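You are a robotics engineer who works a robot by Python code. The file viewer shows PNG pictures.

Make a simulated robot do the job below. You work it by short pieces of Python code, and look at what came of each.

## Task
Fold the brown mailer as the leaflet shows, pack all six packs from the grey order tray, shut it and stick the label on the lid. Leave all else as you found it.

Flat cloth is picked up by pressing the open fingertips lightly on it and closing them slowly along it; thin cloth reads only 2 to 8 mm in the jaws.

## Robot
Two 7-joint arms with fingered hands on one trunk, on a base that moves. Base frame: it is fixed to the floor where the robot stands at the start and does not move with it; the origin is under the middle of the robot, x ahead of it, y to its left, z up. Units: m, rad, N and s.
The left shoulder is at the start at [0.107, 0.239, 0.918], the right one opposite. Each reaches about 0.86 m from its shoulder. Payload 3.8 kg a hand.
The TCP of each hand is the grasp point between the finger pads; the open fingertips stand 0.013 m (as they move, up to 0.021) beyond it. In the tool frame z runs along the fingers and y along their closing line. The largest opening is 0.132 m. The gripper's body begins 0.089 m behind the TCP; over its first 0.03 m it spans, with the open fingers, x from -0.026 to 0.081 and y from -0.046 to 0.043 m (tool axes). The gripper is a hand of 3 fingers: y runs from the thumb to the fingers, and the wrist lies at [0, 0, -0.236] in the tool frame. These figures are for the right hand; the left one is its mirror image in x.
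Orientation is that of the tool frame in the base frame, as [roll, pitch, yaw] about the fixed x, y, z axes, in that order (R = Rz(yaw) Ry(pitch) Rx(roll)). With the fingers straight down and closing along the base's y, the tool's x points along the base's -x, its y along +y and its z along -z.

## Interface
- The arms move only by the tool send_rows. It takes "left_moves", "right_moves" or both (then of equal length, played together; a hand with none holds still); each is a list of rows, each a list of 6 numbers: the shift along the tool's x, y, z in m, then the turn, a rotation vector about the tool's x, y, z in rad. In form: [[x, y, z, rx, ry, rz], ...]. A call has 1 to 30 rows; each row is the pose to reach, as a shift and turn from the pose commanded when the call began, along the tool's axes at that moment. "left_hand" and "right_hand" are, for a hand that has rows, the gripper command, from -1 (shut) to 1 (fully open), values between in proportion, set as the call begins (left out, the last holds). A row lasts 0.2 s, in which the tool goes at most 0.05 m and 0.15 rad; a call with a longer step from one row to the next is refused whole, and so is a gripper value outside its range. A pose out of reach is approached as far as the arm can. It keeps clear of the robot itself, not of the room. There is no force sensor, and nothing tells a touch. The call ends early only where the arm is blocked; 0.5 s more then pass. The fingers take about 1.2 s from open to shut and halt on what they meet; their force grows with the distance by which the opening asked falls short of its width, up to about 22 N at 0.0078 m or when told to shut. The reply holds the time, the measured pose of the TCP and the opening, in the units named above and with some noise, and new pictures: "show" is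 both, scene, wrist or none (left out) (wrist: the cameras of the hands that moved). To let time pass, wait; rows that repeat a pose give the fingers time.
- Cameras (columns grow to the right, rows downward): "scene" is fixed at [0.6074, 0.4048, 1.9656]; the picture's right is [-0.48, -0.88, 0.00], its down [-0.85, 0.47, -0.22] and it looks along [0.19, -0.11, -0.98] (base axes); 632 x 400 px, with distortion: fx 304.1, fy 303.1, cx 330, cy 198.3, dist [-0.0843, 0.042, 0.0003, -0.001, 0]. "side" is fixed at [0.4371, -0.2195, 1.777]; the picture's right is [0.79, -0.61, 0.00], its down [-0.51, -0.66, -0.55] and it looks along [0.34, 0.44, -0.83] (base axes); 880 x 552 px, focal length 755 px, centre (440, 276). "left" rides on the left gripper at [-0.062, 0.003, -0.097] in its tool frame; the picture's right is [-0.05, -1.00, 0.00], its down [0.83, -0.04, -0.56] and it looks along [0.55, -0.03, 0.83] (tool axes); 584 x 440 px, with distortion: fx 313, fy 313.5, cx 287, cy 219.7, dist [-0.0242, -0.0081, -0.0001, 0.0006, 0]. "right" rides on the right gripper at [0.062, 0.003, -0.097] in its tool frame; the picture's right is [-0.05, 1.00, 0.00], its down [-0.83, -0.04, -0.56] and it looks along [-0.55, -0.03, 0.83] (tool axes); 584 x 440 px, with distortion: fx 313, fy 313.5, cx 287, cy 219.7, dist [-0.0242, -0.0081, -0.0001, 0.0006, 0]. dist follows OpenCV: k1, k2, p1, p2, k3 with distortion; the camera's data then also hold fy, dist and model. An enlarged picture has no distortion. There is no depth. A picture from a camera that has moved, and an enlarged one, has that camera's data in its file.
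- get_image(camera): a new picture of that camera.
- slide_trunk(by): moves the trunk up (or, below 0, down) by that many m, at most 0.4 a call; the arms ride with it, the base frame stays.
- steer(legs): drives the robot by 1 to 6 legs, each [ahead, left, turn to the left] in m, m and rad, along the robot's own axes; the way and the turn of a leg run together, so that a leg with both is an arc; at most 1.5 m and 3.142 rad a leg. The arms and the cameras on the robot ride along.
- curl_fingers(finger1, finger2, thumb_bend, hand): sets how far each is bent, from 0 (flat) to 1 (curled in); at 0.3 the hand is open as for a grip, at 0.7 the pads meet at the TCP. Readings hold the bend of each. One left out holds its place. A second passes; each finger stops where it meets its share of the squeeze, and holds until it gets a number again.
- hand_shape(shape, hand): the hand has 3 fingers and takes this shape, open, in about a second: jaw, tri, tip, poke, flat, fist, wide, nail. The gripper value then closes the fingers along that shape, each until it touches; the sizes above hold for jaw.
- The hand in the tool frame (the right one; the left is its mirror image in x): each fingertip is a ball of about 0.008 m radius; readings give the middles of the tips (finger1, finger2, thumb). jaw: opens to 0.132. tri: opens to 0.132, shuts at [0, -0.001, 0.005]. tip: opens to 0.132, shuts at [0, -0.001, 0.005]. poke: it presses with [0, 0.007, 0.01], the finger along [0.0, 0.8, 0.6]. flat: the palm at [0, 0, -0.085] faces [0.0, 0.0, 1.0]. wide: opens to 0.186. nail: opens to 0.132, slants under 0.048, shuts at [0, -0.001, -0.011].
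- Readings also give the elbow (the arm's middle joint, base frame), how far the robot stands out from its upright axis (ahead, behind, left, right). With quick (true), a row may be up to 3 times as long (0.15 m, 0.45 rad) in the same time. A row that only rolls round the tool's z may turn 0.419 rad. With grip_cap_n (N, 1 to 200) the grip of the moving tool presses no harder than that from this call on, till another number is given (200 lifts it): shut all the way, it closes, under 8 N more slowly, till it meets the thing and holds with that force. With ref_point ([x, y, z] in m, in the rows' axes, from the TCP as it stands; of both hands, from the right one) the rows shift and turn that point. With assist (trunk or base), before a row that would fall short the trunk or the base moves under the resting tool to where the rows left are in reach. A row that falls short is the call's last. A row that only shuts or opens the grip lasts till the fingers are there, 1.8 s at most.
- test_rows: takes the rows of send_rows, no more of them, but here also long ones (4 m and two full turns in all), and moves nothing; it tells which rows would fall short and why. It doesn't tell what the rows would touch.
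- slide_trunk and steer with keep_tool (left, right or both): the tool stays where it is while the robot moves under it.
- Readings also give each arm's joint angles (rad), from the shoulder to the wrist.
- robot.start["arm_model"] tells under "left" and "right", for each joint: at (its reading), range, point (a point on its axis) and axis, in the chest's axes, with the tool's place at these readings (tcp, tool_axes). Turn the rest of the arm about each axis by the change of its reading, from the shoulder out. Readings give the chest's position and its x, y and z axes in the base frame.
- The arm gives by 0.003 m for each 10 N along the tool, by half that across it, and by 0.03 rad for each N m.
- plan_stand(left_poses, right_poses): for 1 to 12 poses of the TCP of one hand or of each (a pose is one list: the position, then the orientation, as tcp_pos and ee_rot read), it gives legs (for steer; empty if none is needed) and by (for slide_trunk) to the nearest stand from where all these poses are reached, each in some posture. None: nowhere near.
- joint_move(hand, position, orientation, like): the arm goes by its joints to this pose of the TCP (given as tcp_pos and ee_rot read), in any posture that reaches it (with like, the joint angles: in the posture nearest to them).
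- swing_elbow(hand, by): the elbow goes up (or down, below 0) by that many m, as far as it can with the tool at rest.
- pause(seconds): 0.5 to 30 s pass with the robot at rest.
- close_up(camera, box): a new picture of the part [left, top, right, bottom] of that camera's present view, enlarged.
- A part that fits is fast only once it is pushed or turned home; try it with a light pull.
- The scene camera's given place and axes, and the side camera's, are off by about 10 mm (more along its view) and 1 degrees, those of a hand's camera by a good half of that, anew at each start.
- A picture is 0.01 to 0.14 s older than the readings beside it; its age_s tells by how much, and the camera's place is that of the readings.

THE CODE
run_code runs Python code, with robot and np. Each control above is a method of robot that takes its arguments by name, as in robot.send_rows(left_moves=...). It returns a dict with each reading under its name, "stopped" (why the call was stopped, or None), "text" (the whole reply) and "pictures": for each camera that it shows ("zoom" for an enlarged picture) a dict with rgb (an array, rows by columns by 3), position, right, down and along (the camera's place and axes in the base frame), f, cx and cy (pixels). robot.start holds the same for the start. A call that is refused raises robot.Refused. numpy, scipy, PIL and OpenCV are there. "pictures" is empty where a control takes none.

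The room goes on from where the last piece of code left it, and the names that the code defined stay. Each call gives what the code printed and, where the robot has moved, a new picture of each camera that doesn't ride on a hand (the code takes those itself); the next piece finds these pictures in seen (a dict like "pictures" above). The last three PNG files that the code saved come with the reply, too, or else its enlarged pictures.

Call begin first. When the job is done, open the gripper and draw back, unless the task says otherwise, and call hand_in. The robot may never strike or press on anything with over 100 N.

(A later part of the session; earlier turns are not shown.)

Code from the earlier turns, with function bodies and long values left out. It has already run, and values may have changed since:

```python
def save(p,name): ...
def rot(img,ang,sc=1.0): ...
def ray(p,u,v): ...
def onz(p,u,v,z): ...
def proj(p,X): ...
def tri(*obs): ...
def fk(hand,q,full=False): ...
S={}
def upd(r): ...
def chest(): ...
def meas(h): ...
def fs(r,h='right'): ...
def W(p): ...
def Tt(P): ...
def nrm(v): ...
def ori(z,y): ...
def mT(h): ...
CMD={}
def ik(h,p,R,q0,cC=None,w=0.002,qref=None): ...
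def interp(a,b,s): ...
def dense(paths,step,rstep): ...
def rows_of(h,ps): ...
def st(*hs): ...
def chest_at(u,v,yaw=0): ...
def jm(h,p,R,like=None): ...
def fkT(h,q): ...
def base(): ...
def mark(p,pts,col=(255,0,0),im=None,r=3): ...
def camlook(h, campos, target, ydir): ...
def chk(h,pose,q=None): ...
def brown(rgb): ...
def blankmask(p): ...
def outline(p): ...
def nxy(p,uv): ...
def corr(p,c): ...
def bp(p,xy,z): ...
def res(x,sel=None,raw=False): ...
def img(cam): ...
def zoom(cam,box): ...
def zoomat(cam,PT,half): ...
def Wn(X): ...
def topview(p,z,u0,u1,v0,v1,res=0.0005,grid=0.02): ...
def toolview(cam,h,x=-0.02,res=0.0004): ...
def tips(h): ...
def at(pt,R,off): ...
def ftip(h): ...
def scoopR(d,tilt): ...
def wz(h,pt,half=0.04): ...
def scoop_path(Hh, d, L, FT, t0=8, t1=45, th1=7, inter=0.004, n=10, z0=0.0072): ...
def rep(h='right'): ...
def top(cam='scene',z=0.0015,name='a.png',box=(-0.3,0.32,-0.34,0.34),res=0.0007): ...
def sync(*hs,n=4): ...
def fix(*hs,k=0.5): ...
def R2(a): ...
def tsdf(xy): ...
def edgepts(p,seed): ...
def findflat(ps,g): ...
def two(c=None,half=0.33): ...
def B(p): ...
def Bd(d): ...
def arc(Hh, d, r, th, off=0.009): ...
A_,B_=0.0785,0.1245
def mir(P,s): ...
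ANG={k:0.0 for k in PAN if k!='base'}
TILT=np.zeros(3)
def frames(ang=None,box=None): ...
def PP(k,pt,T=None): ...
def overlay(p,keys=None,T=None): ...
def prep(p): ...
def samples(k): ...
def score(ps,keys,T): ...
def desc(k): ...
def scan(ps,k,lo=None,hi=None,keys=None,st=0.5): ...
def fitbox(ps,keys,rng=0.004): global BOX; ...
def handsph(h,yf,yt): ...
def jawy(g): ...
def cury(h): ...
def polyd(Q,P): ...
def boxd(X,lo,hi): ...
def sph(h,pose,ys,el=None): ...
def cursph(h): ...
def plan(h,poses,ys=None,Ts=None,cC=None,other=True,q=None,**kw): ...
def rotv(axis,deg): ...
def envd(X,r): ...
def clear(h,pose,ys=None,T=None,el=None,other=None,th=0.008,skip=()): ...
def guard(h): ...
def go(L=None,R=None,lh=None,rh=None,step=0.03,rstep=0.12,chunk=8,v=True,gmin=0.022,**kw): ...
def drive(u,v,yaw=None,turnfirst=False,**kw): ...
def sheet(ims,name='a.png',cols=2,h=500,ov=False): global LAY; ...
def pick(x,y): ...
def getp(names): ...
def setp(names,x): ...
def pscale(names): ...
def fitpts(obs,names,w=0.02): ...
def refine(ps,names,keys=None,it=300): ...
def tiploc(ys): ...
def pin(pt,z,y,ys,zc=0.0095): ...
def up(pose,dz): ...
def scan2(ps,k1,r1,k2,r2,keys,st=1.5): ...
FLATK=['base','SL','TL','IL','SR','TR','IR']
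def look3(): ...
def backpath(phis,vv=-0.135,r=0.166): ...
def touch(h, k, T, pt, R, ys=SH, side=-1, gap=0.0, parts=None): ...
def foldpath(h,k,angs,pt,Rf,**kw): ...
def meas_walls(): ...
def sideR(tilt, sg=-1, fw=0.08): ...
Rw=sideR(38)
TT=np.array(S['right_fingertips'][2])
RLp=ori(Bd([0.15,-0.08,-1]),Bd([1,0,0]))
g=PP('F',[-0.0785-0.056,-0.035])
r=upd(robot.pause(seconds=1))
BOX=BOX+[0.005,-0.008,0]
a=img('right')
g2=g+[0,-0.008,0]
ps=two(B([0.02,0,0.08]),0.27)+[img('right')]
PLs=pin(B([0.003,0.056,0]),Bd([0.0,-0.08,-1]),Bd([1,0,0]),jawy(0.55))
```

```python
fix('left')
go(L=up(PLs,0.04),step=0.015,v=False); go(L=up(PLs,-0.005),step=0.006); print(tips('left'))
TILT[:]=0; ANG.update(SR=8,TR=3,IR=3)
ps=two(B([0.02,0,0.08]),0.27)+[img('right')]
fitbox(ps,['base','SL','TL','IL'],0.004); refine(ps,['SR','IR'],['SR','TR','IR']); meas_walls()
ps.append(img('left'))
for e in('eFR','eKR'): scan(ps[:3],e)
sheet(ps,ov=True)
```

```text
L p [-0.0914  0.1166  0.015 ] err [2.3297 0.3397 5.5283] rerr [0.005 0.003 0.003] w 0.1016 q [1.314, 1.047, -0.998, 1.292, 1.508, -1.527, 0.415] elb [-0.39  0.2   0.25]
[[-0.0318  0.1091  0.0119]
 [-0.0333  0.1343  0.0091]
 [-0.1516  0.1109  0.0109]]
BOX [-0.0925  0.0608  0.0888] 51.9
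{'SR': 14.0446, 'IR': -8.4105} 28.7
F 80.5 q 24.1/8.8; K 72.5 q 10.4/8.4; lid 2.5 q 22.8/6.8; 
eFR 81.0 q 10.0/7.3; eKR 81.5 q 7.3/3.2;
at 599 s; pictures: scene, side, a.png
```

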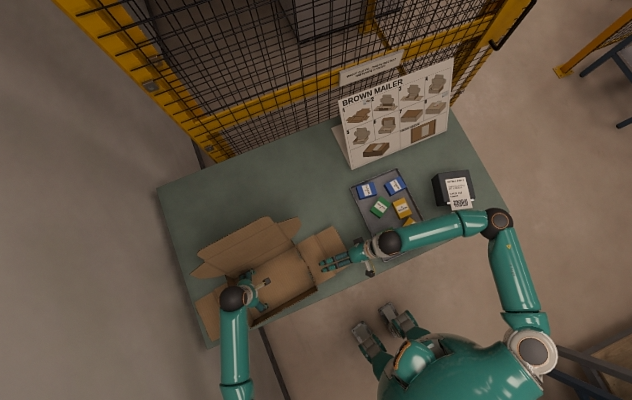

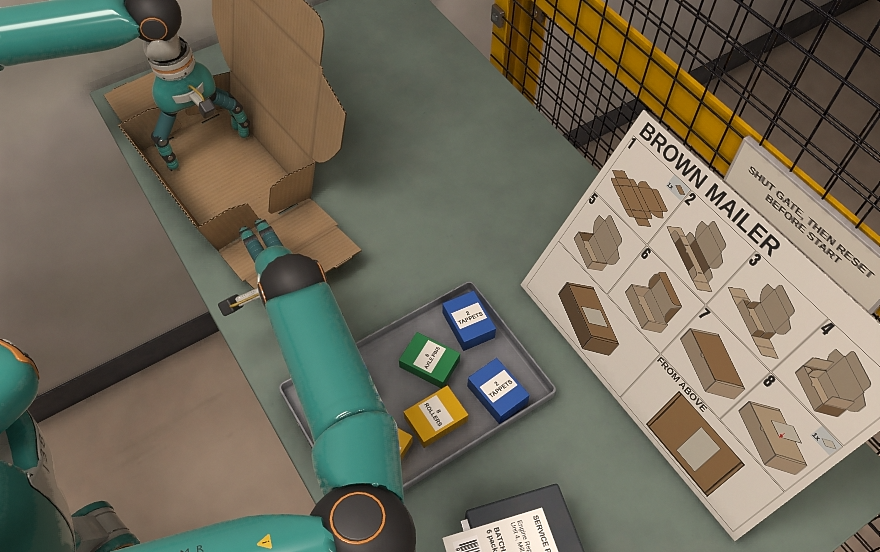

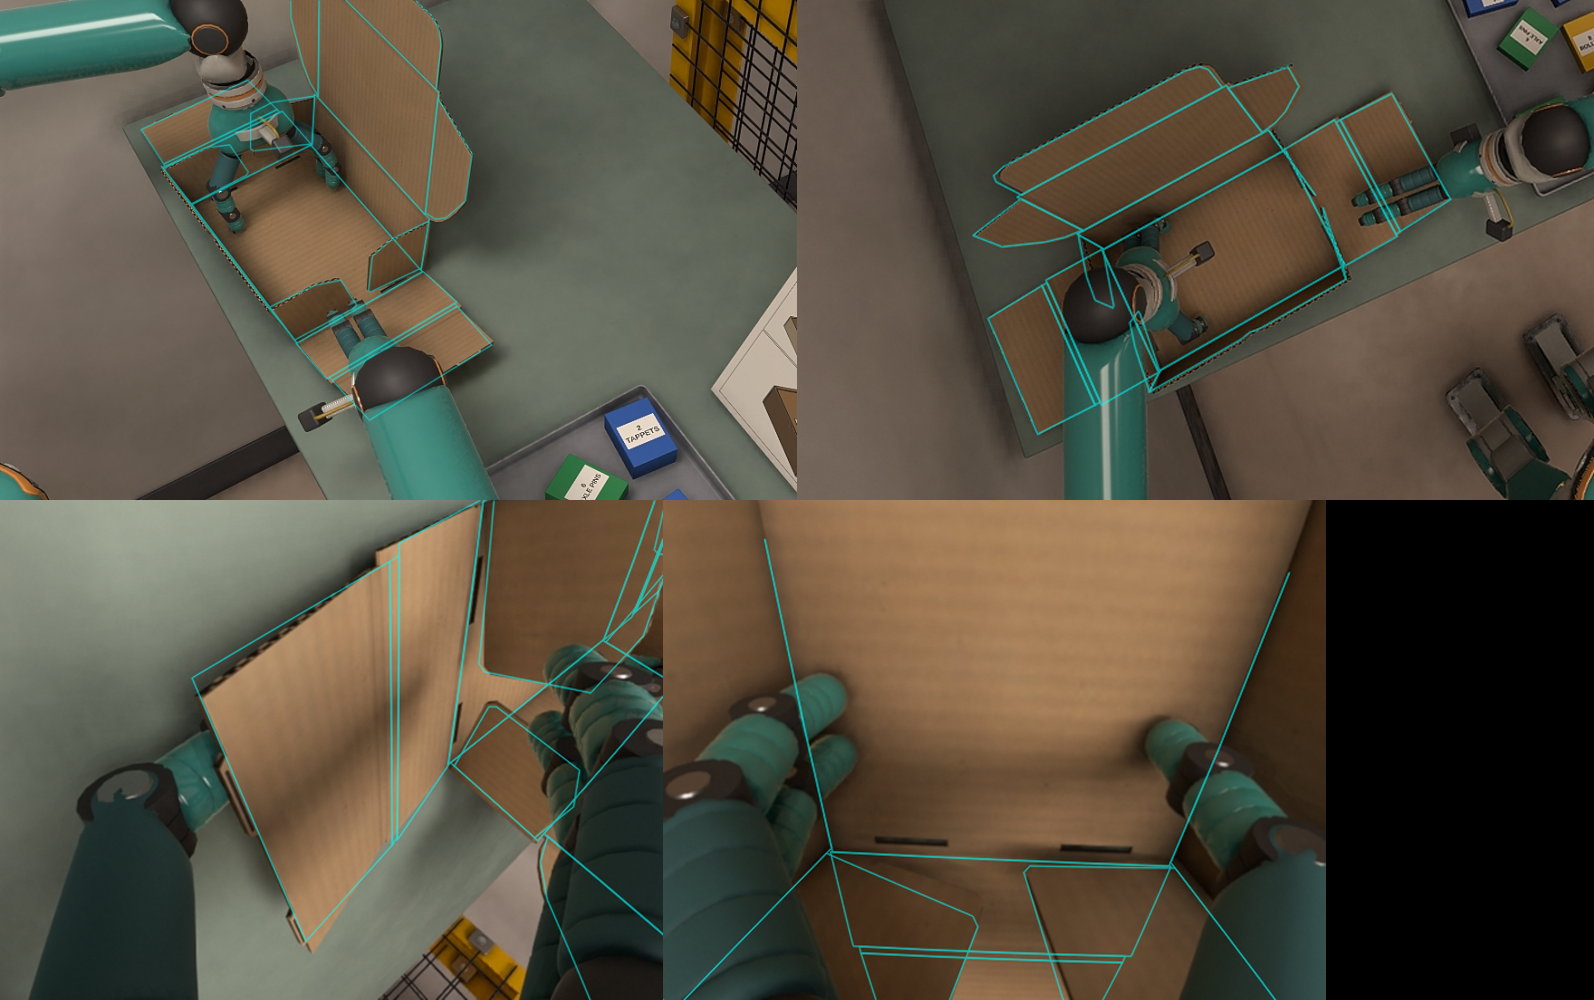

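```python
def sidepath(sg,phis,TT,r=0.112,u0=-0.038,u1=-0.012,t0=38,t1=58):
    out=[]
    for ph in phis:
        s=np.clip((ph-12)/60,0,1)
        c=arc(B([u0+(u1-u0)*s,sg*B_,0.001]),Bd([0,-sg,0]),r,ph,off=0.0105)
        out.append(at(c,sideR(t0+(t1-t0)*s,sg),TT))
    return out
print((tips('right')[2]-B([0,0,0]))[:2]@R2(BOX[2]))
phs=[15,30,50,70,90,105]; pth=sidepath(-1,phs,TT)
Ts=[frames({**ANG,'SR':min(90,p-8),'TR':8 if p<100 else 25,'IR':8 if p<100 else 25}) for p in phs]
plan('right',pth,Ts=Ts,th=0.02,skip=('IR','TR'))
```

```text
[-0.0384 -0.2489]
0 [-0.11  -0.166  0.037] q [ 1.5  0.8 -1.3  1.7  1.6 -0.8 -0.3]  el [-0.2  -0.6   0.26] {'ttip>table': 13, 'tD>table': 18}
1 [-0.104 -0.158  0.066] q [ 1.5  0.9 -1.3  1.7  1.7 -0.7 -0.4]  el [-0.2  -0.61  0.26] {}
2 [-0.097 -0.138  0.099] q [ 1.5  0.8 -1.2  1.7  1.7 -0.7 -0.4]  el [-0.2  -0.6   0.26] {}
3 [-0.091 -0.107  0.122] q [ 1.4  0.8 -1.1  1.6  1.8 -0.7 -0.5]  el [-0.2  -0.59  0.24] {}
4 [-0.093 -0.07   0.133] q [ 1.5  0.7 -1.1  1.6  1.8 -0.6 -0.5]  el [-0.19 -0.55  0.25] {}
5 [-0.096 -0.041  0.132] q [ 1.5  0.6 -1.2  1.5  1.7 -0.6 -0.4]  el [-0.19 -0.53  0.25] {}
at 599 s; pictures: none, as the robot has not moved
```

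```python
go(R=sidepath(-1,np.arange(15,71,5),TT),step=0.012); print(S['right_fingertips'])
a=[img('right'),zoomat('scene',B([0,-0.12,0.05]),0.14)]
go(R=sidepath(-1,np.arange(75,106,5),TT),step=0.012); print(S['right_fingertips'])
ANG.update(SR=88,TR=20,IR=20)
ps=[zoomat('side',B([0,-0.1,0.06]),0.15),zoomat('scene',B([0,-0.1,0.06]),0.14),img('right')]
sheet(a+ps,cols=3,h=420)
```

```text
R p [-0.0918 -0.1069  0.1214] err [-0.7625  0.4502 -0.945 ] rerr [-0.001  0.002  0.001] w 0.0791 q [1.452, 0.784, -1.14, 1.632, 1.803, -0.642, -0.504] elb [-0.2  -0.58  0.24]
[[0.0118, 0.0742, 0.005], [-0.0128, 0.0741, 0.0051], [-0.0005, -0.0188, 0.0051]]
R p [-0.0976 -0.0394  0.131 ] err [-1.5851  1.2914 -0.6493] rerr [-0.001  0.001  0.004] w 0.0788 q [1.529, 0.611, -1.159, 1.497, 1.738, -0.63, -0.424] elb [-0.19 -0.52  0.25]
[[0.0118, 0.0742, 0.005], [-0.0128, 0.0741, 0.0051], [-0.0005, -0.0188, 0.0051]]
at 605 s; pictures: scene, side, a.png
```

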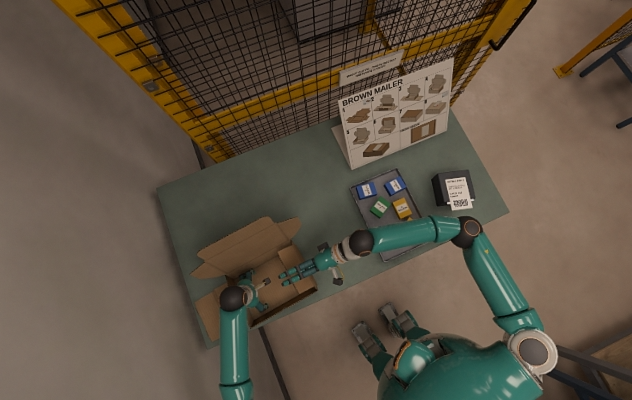

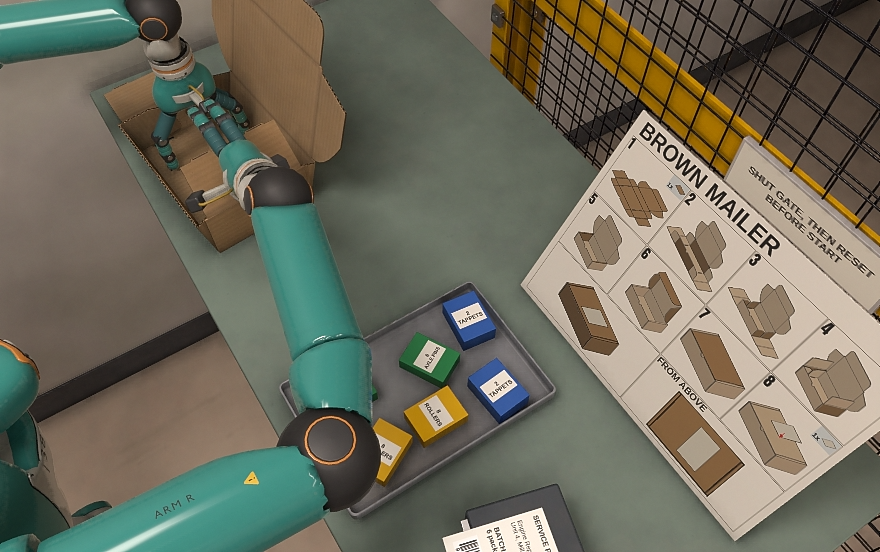

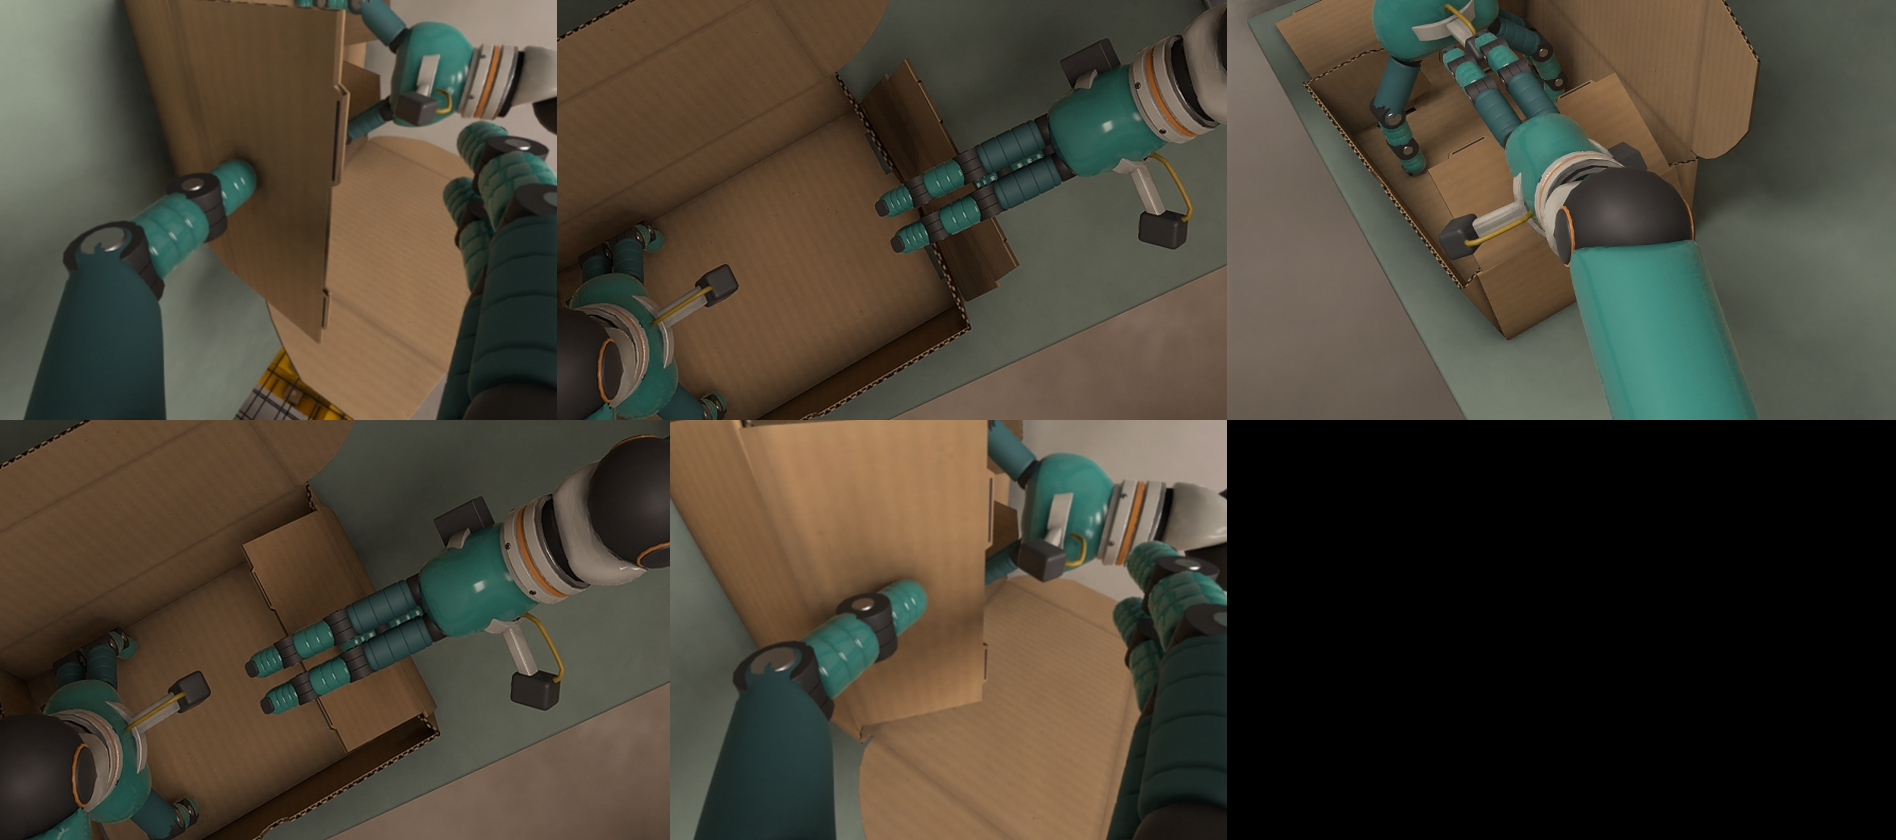

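```python
RK=['SR','TR','IR']
fitpts([('IR',(-0.0725,-0.2755),(347,752),(1429,168)),('IR',(0.0725,-0.2755),(244,543),(1615,74),(982,700)),('SR',(-0.0795,-0.198),(437,712),(1473,279)),('SR',(0.0795,-0.198),(320,507))],['SR','TR','IR'],w=0.3)
a=[overlay(p) for p in ps]
go(R=sidepath(-1,np.arange(100,39,-10),TT),step=0.02)
go(R=up(CMD['right'],Bd([0,-0.04,0.005])),step=0.02); upd(robot.pause(seconds=1))
ANG.update(SR=45,TR=5,IR=5)
ps=[zoomat('side',B([0,-0.1,0.06]),0.15),zoomat('scene',B([0,-0.1,0.06]),0.14),img('right')]
scan2(ps,'SR',(30,65),'IR',(-10,25),RK); refine(ps,RK,RK); sheet(a+[overlay(p) for p in ps],cols=3,h=420)
```

```text
{'SR': 87.6042, 'TR': 25.3147, 'IR': 20.4471} res [1.6 2.9 2.3 0.9 2.8 5.1 2.6 1.3]
R p [-0.1003 -0.1499  0.0824] err [ 0.0517 -0.5288 -1.0639] rerr [ 0.003 -0.004 -0.004] w 0.0784 q [1.473, 0.864, -1.229, 1.721, 1.707, -0.707, -0.407] elb [-0.2  -0.61  0.26]
R p [-0.0976 -0.1886  0.088 ] err [-0.8217  0.5996 -0.4639] rerr [ 0.003 -0.004 -0.004] w 0.0784 q [1.424, 0.965, -1.178, 1.773, 1.77, -0.737, -0.489] elb [-0.21 -0.64  0.26]
SR IR (np.float64(17.642221498453626), np.float64(49.5), np.float64(17.0))
{'SR': 49.7517, 'TR': 14.1962, 'IR': 6.7435} 19.9
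at 609 s; pictures: scene, side, a.png
```

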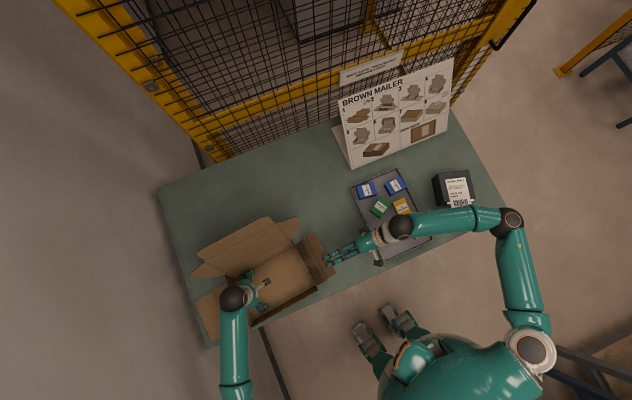

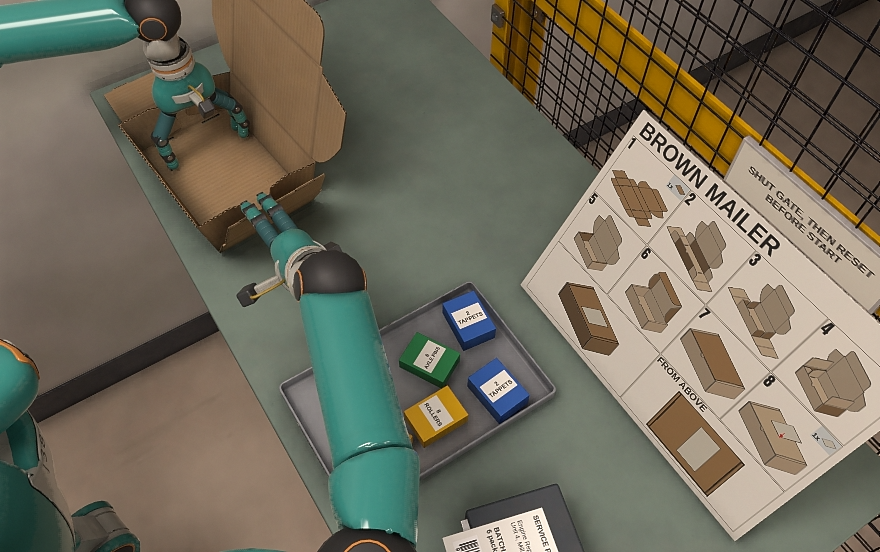

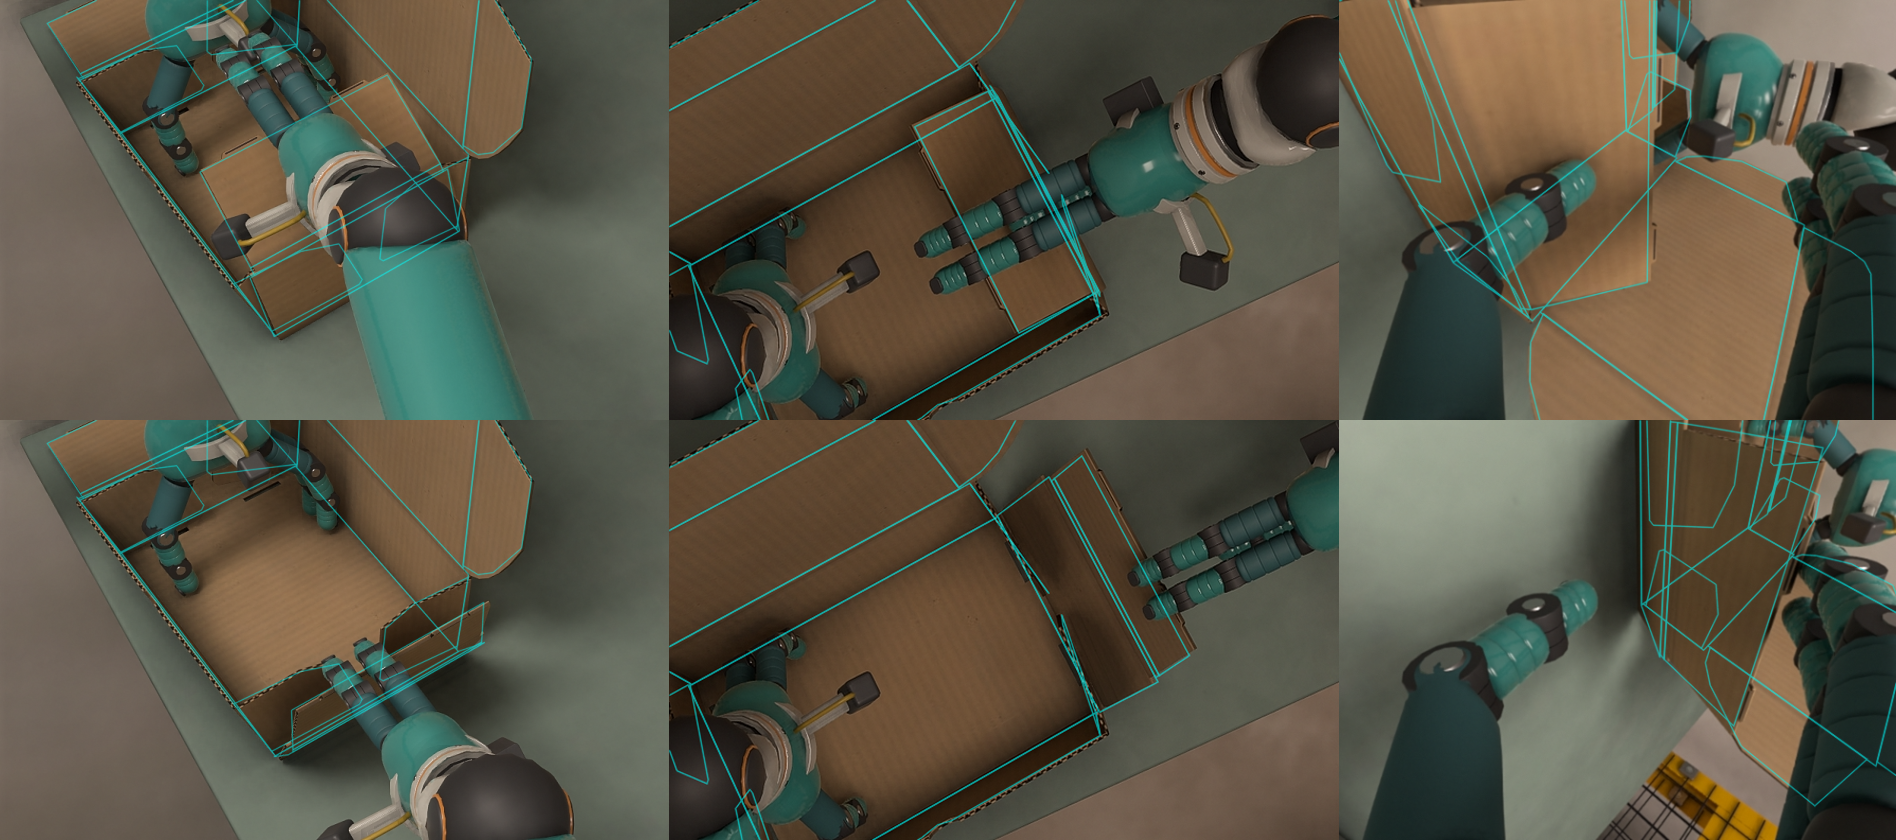

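```python
def rollpose(sg,st_,zt,tau,w,u=0.0,fw=0.0):
    R=sideR(tau,sg,fw); g=w/0.066-1
    return at(B([u,sg*(B_+st_),zt]),R,[0,jawy(g)[1],0.004])
def gval(w): return float(np.clip(w/0.066-1,-1,1))
go(R=up(CMD['right'],Bd([0,-0.05,0.0])),step=0.02,v=False)
upd(robot.hand_shape(shape='jaw',hand='right')); upd(robot.pause(seconds=0.8))
go(R=[CMD['right']]*2,rh=gval(0.06),grip_cap_n=200); r=upd(robot.pause(seconds=0.8)); fs(r)
def rollplan(sg,u=-0.003):
    A=[(0.125,0.028,72,0.06),(0.10,0.028,72,0.06),(0.07,0.036,72,0.06),(0.04,0.041,72,0.06),(0.0115,0.041,72,0.06)]
    Bq=[(0.0105,0.041,60,0.06),(0.0105,0.041,48,0.06),(0.0105,0.041,36,0.06),(0.0105,0.04,26,0.054),(0.0105,0.038,16,0.048),(0.0105,0.034,7,0.041),(0.0105,0.029,2,0.033),(0.0105,0.025,0,0.024)]
    return A,Bq
A,Bq=rollplan(-1)
fl=[20,20,22,28,36,55,75,92,108,124,140,155,168]; wl=[50,50,63,76,89]+[90]*8
plan('right',[rollpose(-1,*a,u=-0.003) for a in A+Bq],[jawy(gval(a[3])) for a in A+Bq],Ts=[frames({**ANG,'SR':w_,'TR':f/2,'IR':f/2,'eFR':90,'eKR':90}) for f,w_ in zip(fl,wl)],th=0.008)
```

```text
R p [-0.0938 -0.2388  0.0896] err [-1.4831  0.2406  1.1361] rerr [ 0.002 -0.003 -0.004] w 0.06 q [1.361, 1.087, -1.138, 1.817, 1.868, -0.756, -0.613] elb [-0.23 -0.68  0.27]
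None jaw [0.52, 0.52, 0.51] [[0.0125, 0.0378, 0.0046], [-0.0118, 0.0372, 0.0051], [0.0003, -0.0402, 0.0044]] 0.06
0 [-0.074 -0.18   0.066] q [ 1.   0.8 -0.8  1.5  2.2 -0.8 -1.2]  el [-0.25 -0.63  0.14] {}
1 [-0.076 -0.155  0.066] q [ 1.1  0.7 -0.8  1.5  2.1 -0.8 -1.2]  el [-0.24 -0.61  0.14] {'ftip>IR': 1, 'fD>IR': 4}
2 [-0.079 -0.125  0.074] q [ 1.1  0.7 -0.9  1.4  2.1 -0.7 -1.1]  el [-0.24 -0.59  0.15] {'ftip>IR': -2, 'fD>IR': 3}
3 [-0.082 -0.095  0.079] q [ 1.2  0.6 -0.9  1.4  2.1 -0.7 -1.1]  el [-0.23 -0.57  0.15] {'ftip>IR': -3, 'fD>IR': 5}
4 [-0.084 -0.067  0.079] q [ 1.2  0.5 -0.9  1.4  2.1 -0.7 -1.1]  el [-0.22 -0.54  0.15] {'ttip>eFR': 6, 'ttip>SR': 1, 'ftip>IR': 0}
5 [-0.085 -0.058  0.077] q [ 1.4  0.6 -1.1  1.4  1.9 -0.7 -0.8]  el [-0.2  -0.53  0.2 ] {'ttip>eFR': 5, 'ttip>SR': 1, 'ftip>IR': -2}
6 [-0.086 -0.051  0.073] q [ 1.5  0.5 -1.2  1.3  1.8 -0.8 -0.6]  el [-0.19 -0.5   0.25] {'ttip>eFR': 5, 'ttip>SR': 1, 'ftip>IR': -2}
7 [-0.086 -0.045  0.067] q [ 1.7  0.4 -1.3  1.2  1.8 -0.9 -0.5]  el [-0.19 -0.46  0.28] {'ttip>eFR': 5, 'ttip>SR': 1, 'ftip>IR': -1}
8 [-0.086 -0.043  0.059] q [ 1.8  0.3 -1.4  1.1  1.8 -1.1 -0.5]  el [-0.2  -0.42  0.3 ] {'ttip>eFR': 5, 'ttip>SR': 1, 'tD>SR': 8, 'ftip>IR': -2}
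9 [-0.086 -0.043  0.051] q [ 1.8  0.2 -1.4  0.9  1.8 -1.2 -0.5]  el [-0.22 -0.37  0.3 ] {'ttip>eFR': 5, 'ttip>SR': 1, 'tD>SR': 7, 'ftip>IR': -2}
10 [-0.086 -0.045  0.042] q [ 1.9  0.  -1.5  0.6  1.8 -1.4 -0.6]  el [-0.24 -0.32  0.3 ] {'ttip>eFR': 5, 'ttip>SR': 1, 'tD>SR': 6, 'ftip>IR': -1}
11 [-0.086 -0.049  0.034] q [ 1.9 -0.1 -1.5  0.3  1.8 -1.5 -0.7]  el [-0.27 -0.29  0.29] {'ttip>eFR': 5, 'ttip>SR': 1, 'tD>SR': 5, 'ftip>IR': 1}
12 [-0.085 -0.053  0.029] q [ 1.9 -0.2 -1.5  0.2  1.8 -1.5 -0.7] E0.001 el [-0.29 -0.27  0.28] {'ttip>eFR': 5, 'ttip>SR': 2, 'tD>SR': 5, 'ftip>IR': 4}
at 615 s; pictures: scene, side
```

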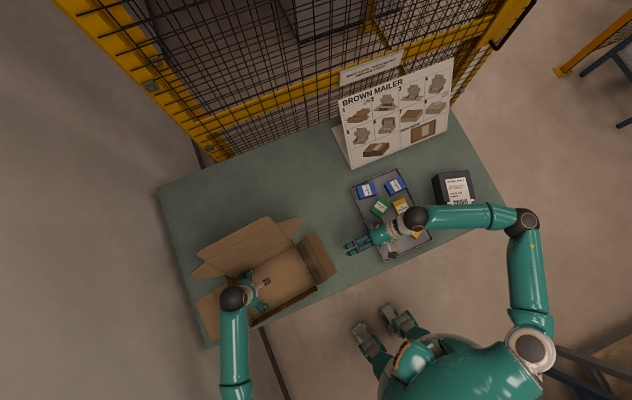

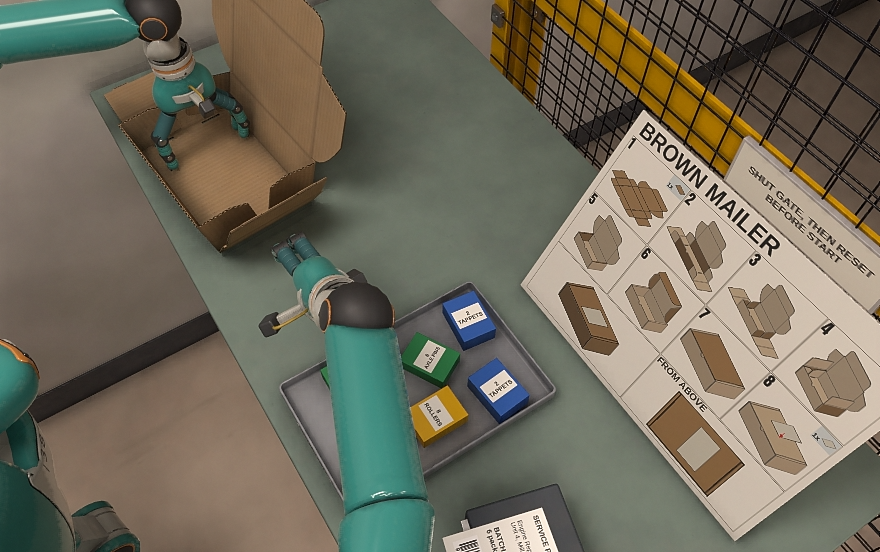

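```python
st()
print(BOX,ANG)
```

```text
L p [-0.0914  0.1177  0.0156] err [2.3338 1.4442 6.1283] rerr [0.002 0.002 0.005] w 0.1022 q [1.33, 1.056, -1.028, 1.295, 1.525, -1.513, 0.419] elb [-0.39  0.2   0.26]
R p [-0.094  -0.2388  0.0898] err [-1.6824  0.2233  1.3361] rerr [ 0.002 -0.003 -0.004] w 0.06 q [1.361, 1.087, -1.138, 1.817, 1.868, -0.756, -0.614] elb [-0.23 -0.68  0.27]
[-0.0925  0.0608  0.0888] {'F': 80.5, 'K': 72.5, 'lid': 2.5, 'tuck': 0, 'eFL': 98.5, 'eKL': 82.0, 'SL': 0.0, 'TL': 0.0, 'IL': 0.0, 'wL': 0.0, 'eFR': 81.0, 'eKR': 81.5, 'SR': 49.75168826789182, 'TR': 14.196191149852591, 'IR': 6.743480185697482, 'wR': 0}
at 615 s; pictures: none, as the robot has not moved
```

```python
ps=look3(); sheet(ps+[img('left')],h=480)
A,Bq=rollplan(-1)
for fw in (0.0,0.15):
    print('fw',fw)
    poses=[rollpose(-1,*a,u=-0.003,fw=fw) for a in A+Bq]
    plan('right',poses,ys=[jawy(gval(a[3])) for a in A+Bq])
```

```text
fw 0.0
0 [-0.074 -0.18   0.066] q [ 1.   0.8 -0.8  1.5  2.2 -0.8 -1.2]  el [-0.25 -0.63  0.14] {}
1 [-0.076 -0.155  0.066] q [ 1.1  0.7 -0.8  1.5  2.1 -0.8 -1.2]  el [-0.24 -0.61  0.14] {'ftip>IR': 2, 'fD>IR': 5}
2 [-0.079 -0.125  0.074] q [ 1.1  0.7 -0.9  1.4  2.1 -0.7 -1.1]  el [-0.24 -0.59  0.15] {'fM>IR': -7, 'fD>IR': 4}
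3 [-0.082 -0.095  0.079] q [ 1.2  0.6 -0.9  1.4  2.1 -0.7 -1.1]  el [-0.23 -0.57  0.15] {'ttip>SR': -5, 'tD>SR': 2, 'tD>TR': 6, 'fP>IR': 0}
4 [-0.084 -0.067  0.079] q [ 1.2  0.5 -0.9  1.4  2.1 -0.7 -1.1]  el [-0.22 -0.54  0.15] {'ttip>eFR': -1, 'tD>eFR': 5, 'ttip>eKR': 7, 'tM>SR': -6, 'tD>SR': -6, 'tM>TR': 5, 'palm>IR': 0, 'fP>IR': -6}
5 [-0.085 -0.058  0.077] q [ 1.4  0.6 -1.1  1.4  1.9 -0.7 -0.8]  el [-0.2  -0.53  0.2 ] {'ttip>eFR': -1, 'tD>eFR': 4, 'ttip>eKR': 7, 'tM>SR': -9, 'tD>SR': -2, 'tM>TR': -2, 'tP>TR': 6, 'cam>IR': -5, 'dummy>IR': 3, 'tM>IR': 3, 'tP>IR': 6, 'palm>IR': -12}
6 [-0.086 -0.051  0.073] q [ 1.5  0.5 -1.2  1.3  1.8 -0.8 -0.6]  el [-0.19 -0.5   0.25] {'ttip>eFR': -2, 'tD>eFR': 4, 'ttip>eKR': 7, 'tM>SR': -8, 'tD>SR': 2, 'tM>TR': -7, 'tP>TR': 4, 'cam>IR': 1, 'wrist>IR': 7, 'dummy>IR': 2, 'tM>IR': -6, 'tP>IR': -6, 'palm>IR': -20}
7 [-0.086 -0.045  0.067] q [ 1.7  0.4 -1.3  1.2  1.8 -0.9 -0.5]  el [-0.19 -0.46  0.28] {'ttip>eFR': -2, 'tD>eFR': 3, 'ttip>eKR': 7, 'tM>SR': 0, 'tD>SR': 6, 'tM>TR': -4, 'palm>IR': -9, 'tM>IR': -9, 'tP>IR': -9}
8 [-0.086 -0.043  0.059] q [ 1.8  0.3 -1.4  1.1  1.8 -1.1 -0.5]  el [-0.2  -0.42  0.3 ] {'ttip>eFR': -2, 'tD>eFR': 2, 'ttip>eKR': 7, 'tM>SR': 4, 'tD>SR': 8, 'tM>TR': 1, 'palm>IR': 6, 'tM>IR': -4, 'tP>IR': -1}
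9 [-0.086 -0.043  0.051] q [ 1.8  0.2 -1.4  0.9  1.8 -1.2 -0.5]  el [-0.22 -0.37  0.3 ] {'ttip>eFR': -2, 'tD>eFR': 1, 'ttip>eKR': 6, 'ttip>SR': 7, 'tD>SR': 8, 'tM>TR': 6, 'tM>IR': 2, 'tP>IR': 6}
10 [-0.086 -0.045  0.042] q [ 1.9  0.  -1.5  0.6  1.8 -1.4 -0.6]  el [-0.24 -0.32  0.3 ] {'ttip>eFR': -3, 'tD>eFR': 0, 'ttip>eKR': 5, 'ttip>SR': 4, 'tD>SR': 6, 'tM>IR': 7}
11 [-0.086 -0.049  0.034] q [ 1.9 -0.1 -1.5  0.3  1.8 -1.5 -0.7]  el [-0.27 -0.29  0.29] {'ttip>eFR': -3, 'tM>eFR': 7, 'tD>eFR': 0, 'ttip>eKR': 5, 'tD>eKR': 7, 'ttip>SR': 1, 'tM>SR': 7, 'tD>SR': 4, 'tM>IR': 8}
12 [-0.085 -0.053  0.029] q [ 1.9 -0.2 -1.5  0.2  1.8 -1.5 -0.7] E0.001 el [-0.29 -0.27  0.28] {'ttip>eFR': -4, 'tM>eFR': 7, 'tD>eFR': -1, 'ttip>eKR': 5, 'tD>eKR': 6, 'ttip>SR': -2, 'tM>SR': 4, 'tD>SR': 1, 'tM>TR': 6, 'tM>IR': 6}
fw 0.15
0 [-0.075 -0.18   0.066] q [ 1.   0.8 -0.9  1.6  2.  -0.5 -1. ]  el [-0.26 -0.65  0.15] {}
1 [-0.077 -0.155  0.066] q [ 1.   0.8 -0.9  1.6  2.  -0.5 -1. ]  el [-0.25 -0.63  0.15] {'ftip>IR': 0, 'fD>IR': 4}
2 [-0.08  -0.125  0.074] q [ 1.1  0.7 -1.   1.6  1.9 -0.5 -0.9]  el [-0.24 -0.61  0.16] {'fM>IR': -7, 'fD>IR': 2}
3 [-0.082 -0.095  0.079] q [ 1.2  0.7 -1.   1.6  1.9 -0.4 -0.8]  el [-0.23 -0.59  0.16] {'ttip>SR': -5, 'tD>SR': 2, 'tD>TR': 6, 'fP>IR': -1}
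4 [-0.085 -0.067  0.079] q [ 1.2  0.6 -1.1  1.5  1.9 -0.4 -0.8]  el [-0.22 -0.56  0.17] {'ttip>eFR': -1, 'tD>eFR': 4, 'ttip>eKR': 7, 'tM>SR': -6, 'tD>SR': -6, 'tM>TR': 6, 'palm>IR': -1, 'fP>IR': -8}
5 [-0.086 -0.058  0.077] q [ 1.4  0.6 -1.2  1.5  1.6 -0.5 -0.4]  el [-0.2  -0.54  0.22] {'ttip>eFR': -1, 'tD>eFR': 3, 'ttip>eKR': 7, 'tM>SR': -8, 'tD>SR': -2, 'tM>TR': -2, 'tP>TR': 6, 'cam>IR': -3, 'dummy>IR': 7, 'tM>IR': 3, 'tP>IR': 6, 'palm>IR': -13}
6 [-0.086 -0.051  0.073] q [ 1.6  0.6 -1.3  1.5  1.6 -0.6 -0.3]  el [-0.19 -0.51  0.26] {'ttip>eFR': -1, 'tD>eFR': 3, 'ttip>eKR': 7, 'tM>SR': -7, 'tD>SR': 2, 'tM>TR': -7, 'tP>TR': 3, 'cam>IR': 6, 'wrist>IR': 6, 'dummy>IR': 5, 'tM>IR': -6, 'tP>IR': -6, 'palm>IR': -21}
7 [-0.087 -0.045  0.067] q [ 1.7  0.5 -1.4  1.4  1.6 -0.8 -0.2]  el [-0.19 -0.47  0.29] {'ttip>eFR': -1, 'tD>eFR': 2, 'ttip>eKR': 7, 'tM>SR': 0, 'tD>SR': 6, 'tM>TR': -4, 'tP>TR': 8, 'palm>IR': -9, 'tM>IR': -9, 'tP>IR': -9}
8 [-0.087 -0.043  0.059] q [ 1.8  0.4 -1.4  1.2  1.6 -1.  -0.2]  el [-0.2  -0.43  0.3 ] {'ttip>eFR': -2, 'tD>eFR': 1, 'ttip>eKR': 7, 'tM>SR': 4, 'tD>SR': 8, 'tM>TR': 1, 'palm>IR': 6, 'tM>IR': -4, 'tP>IR': -1}
9 [-0.087 -0.043  0.051] q [ 1.8  0.3 -1.4  1.1  1.6 -1.1 -0.3]  el [-0.21 -0.39  0.31] {'ttip>eFR': -2, 'tD>eFR': 0, 'ttip>eKR': 6, 'ttip>SR': 7, 'tD>SR': 8, 'tM>TR': 6, 'tM>IR': 2, 'tP>IR': 6}
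10 [-0.087 -0.045  0.042] q [ 1.9  0.1 -1.5  0.9  1.6 -1.3 -0.3]  el [-0.23 -0.35  0.31] {'ttip>eFR': -3, 'tM>eFR': 6, 'tD>eFR': -1, 'ttip>eKR': 5, 'ttip>SR': 4, 'tD>SR': 6, 'tM>IR': 7}
11 [-0.086 -0.049  0.034] q [ 1.9  0.1 -1.5  0.8  1.6 -1.3 -0.4]  el [-0.24 -0.33  0.31] {'ttip>eFR': -3, 'tM>eFR': 5, 'tD>eFR': -2, 'ttip>eKR': 4, 'ttip>SR': 1, 'tM>SR': 7, 'tD>SR': 4, 'tM>IR': 8}
12 [-0.086 -0.053  0.029] q [ 1.9  0.  -1.5  0.8  1.6 -1.4 -0.4]  el [-0.24 -0.33  0.3 ] {'ttip>eFR': -4, 'tM>eFR': 5, 'tD>eFR': -2, 'ttip>eKR': 5, 'tD>eKR': 7, 'ttip>SR': -2, 'tM>SR': 4, 'tD>SR': 1, 'tM>TR': 6, 'tM>IR': 6}
at 615 s; pictures: a.png
```

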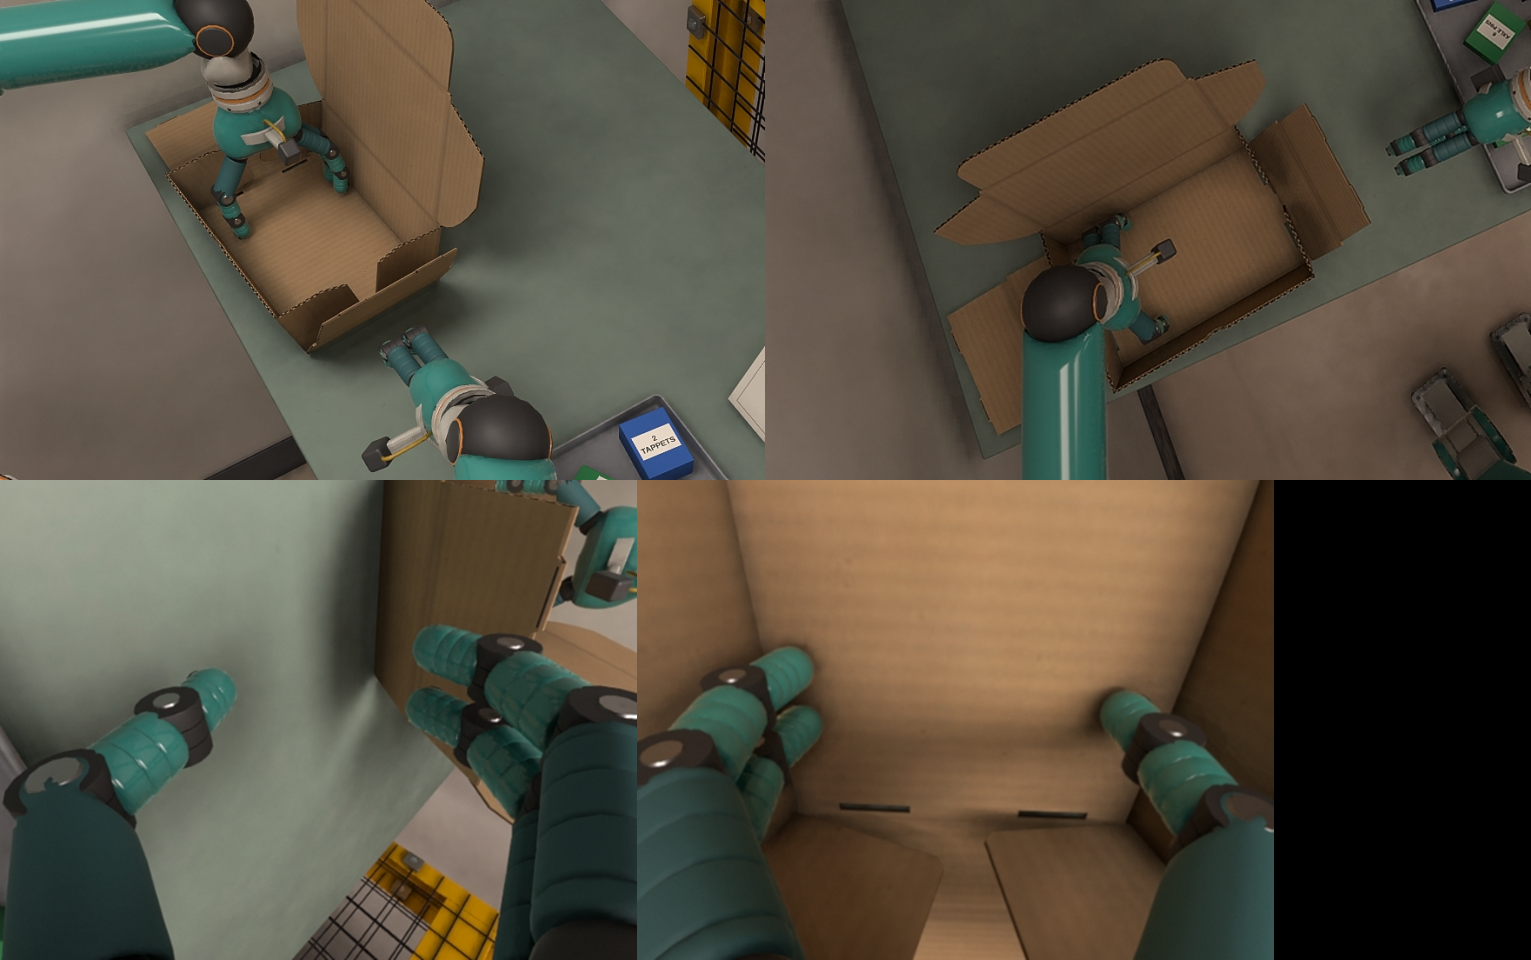

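```python
FW=0.13
PA=[rollpose(-1,*a,u=-0.003,fw=FW) for a in A]
go(R=PA[:2],step=0.02,chunk=4)
go(R=PA[2:],step=0.012,chunk=4)
st('left')
ps=look3(); sheet(ps+[img('left')],h=480)
```

```text
R p [-0.0785 -0.1545  0.0663] err [-1.6062  0.3531 -0.017 ] rerr [ 0.001 -0.001 -0.001] w 0.06 q [1.072, 0.798, -0.946, 1.613, 2.061, -0.513, -1.03] elb [-0.25 -0.63  0.16]
R p [-0.0857 -0.068   0.0789] err [-1.0008 -1.3004 -0.417 ] rerr [0.002 0.003 0.001] w 0.0604 q [1.246, 0.637, -1.086, 1.52, 1.937, -0.394, -0.838] elb [-0.22 -0.57  0.17]
L p [-0.0915  0.1177  0.0157] err [2.2341 1.4355 6.2283] rerr [0.003 0.004 0.002] w 0.1027 q [1.332, 1.061, -1.026, 1.3, 1.527, -1.515, 0.421] elb [-0.39  0.21  0.26]
at 621 s; pictures: scene, side, a.png
```

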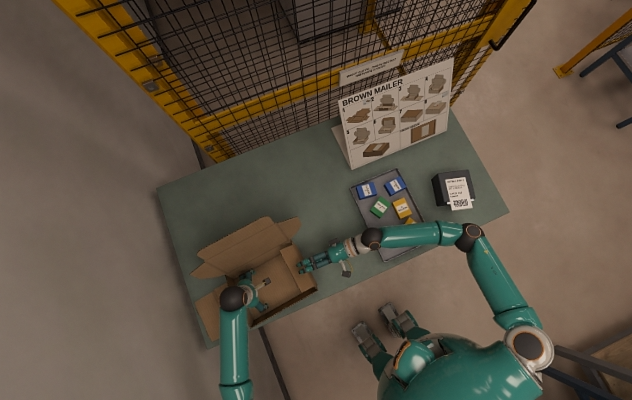

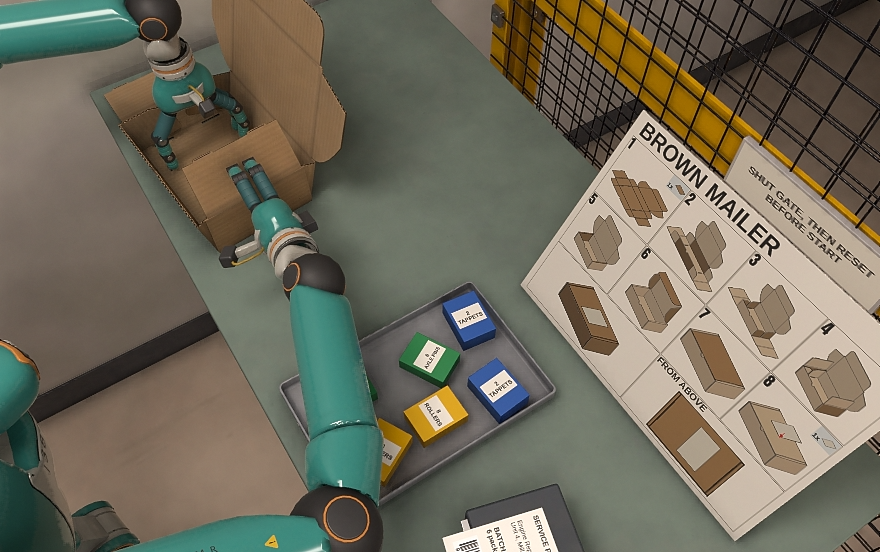

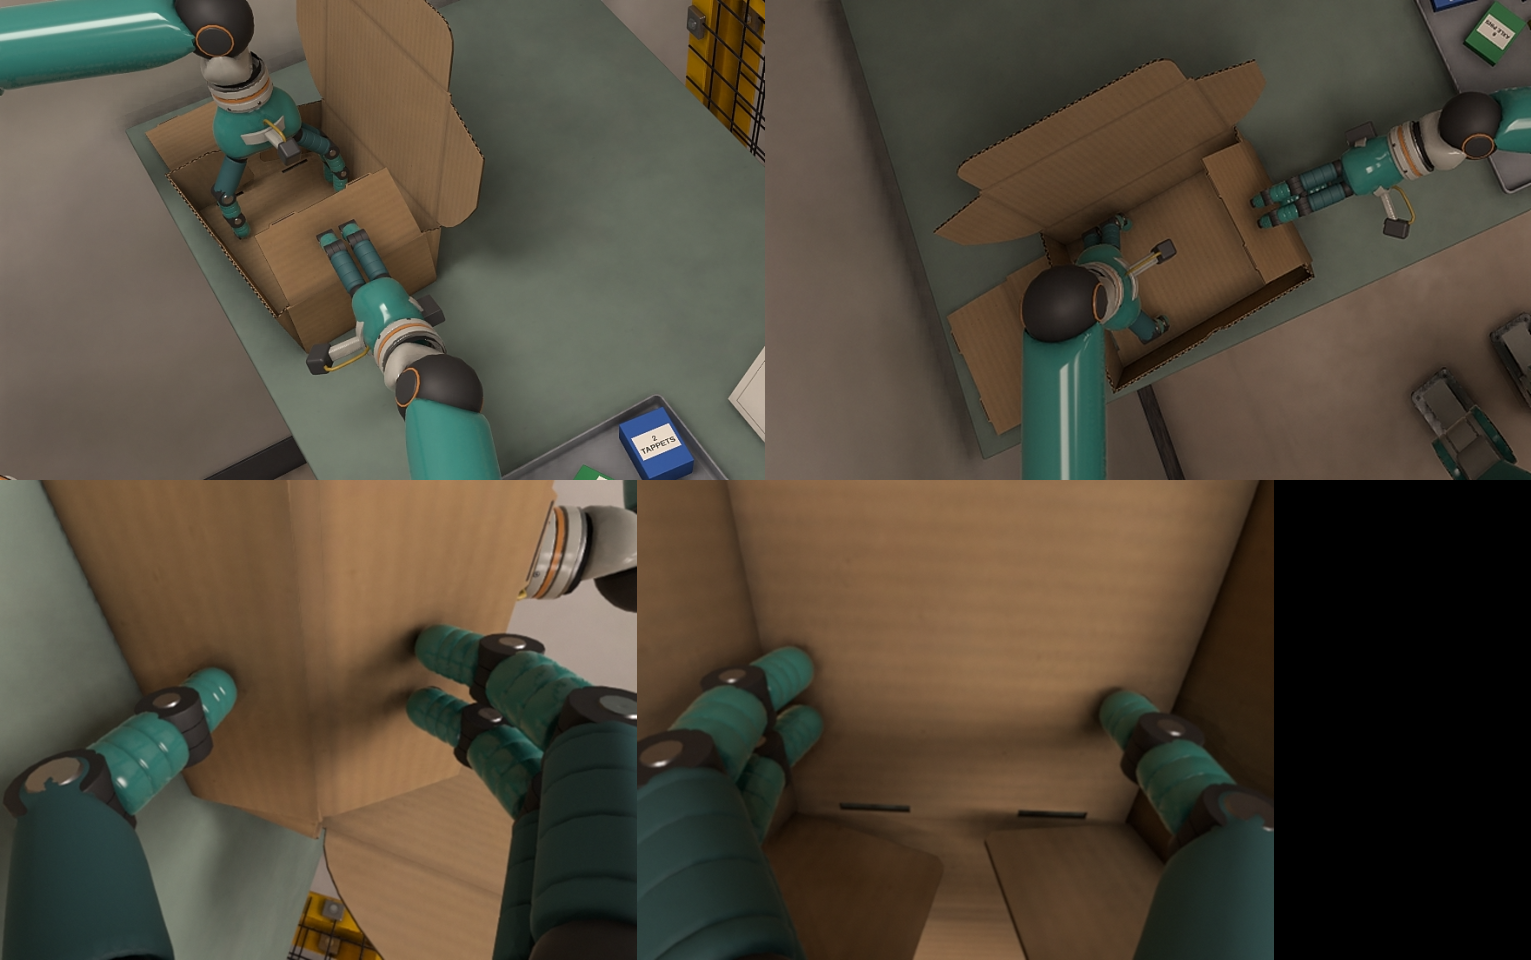

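```python
PB=[rollpose(-1,*a,u=-0.003,fw=FW) for a in Bq]
go(R=PB[:3],step=0.012,rstep=0.07,chunk=4)
st('left')
ps=look3(); sheet(ps+[img('left')],h=480)
```

```text
R p [-0.0846 -0.0475  0.0713] err [ 2.0702 -2.6797  4.1673] rerr [ 0.016  0.003 -0.001] w 0.0604 q [1.789, 0.515, -1.504, 1.358, 1.751, -0.719, -0.283] elb [-0.19 -0.47  0.32]
L p [-0.0917  0.1179  0.016 ] err [2.0175 1.6174 6.5283] rerr [0.004 0.003 0.003] w 0.1017 q [1.33, 1.059, -1.026, 1.3, 1.525, -1.513, 0.419] elb [-0.39  0.2   0.26]
at 624 s; pictures: scene, side, a.png
```

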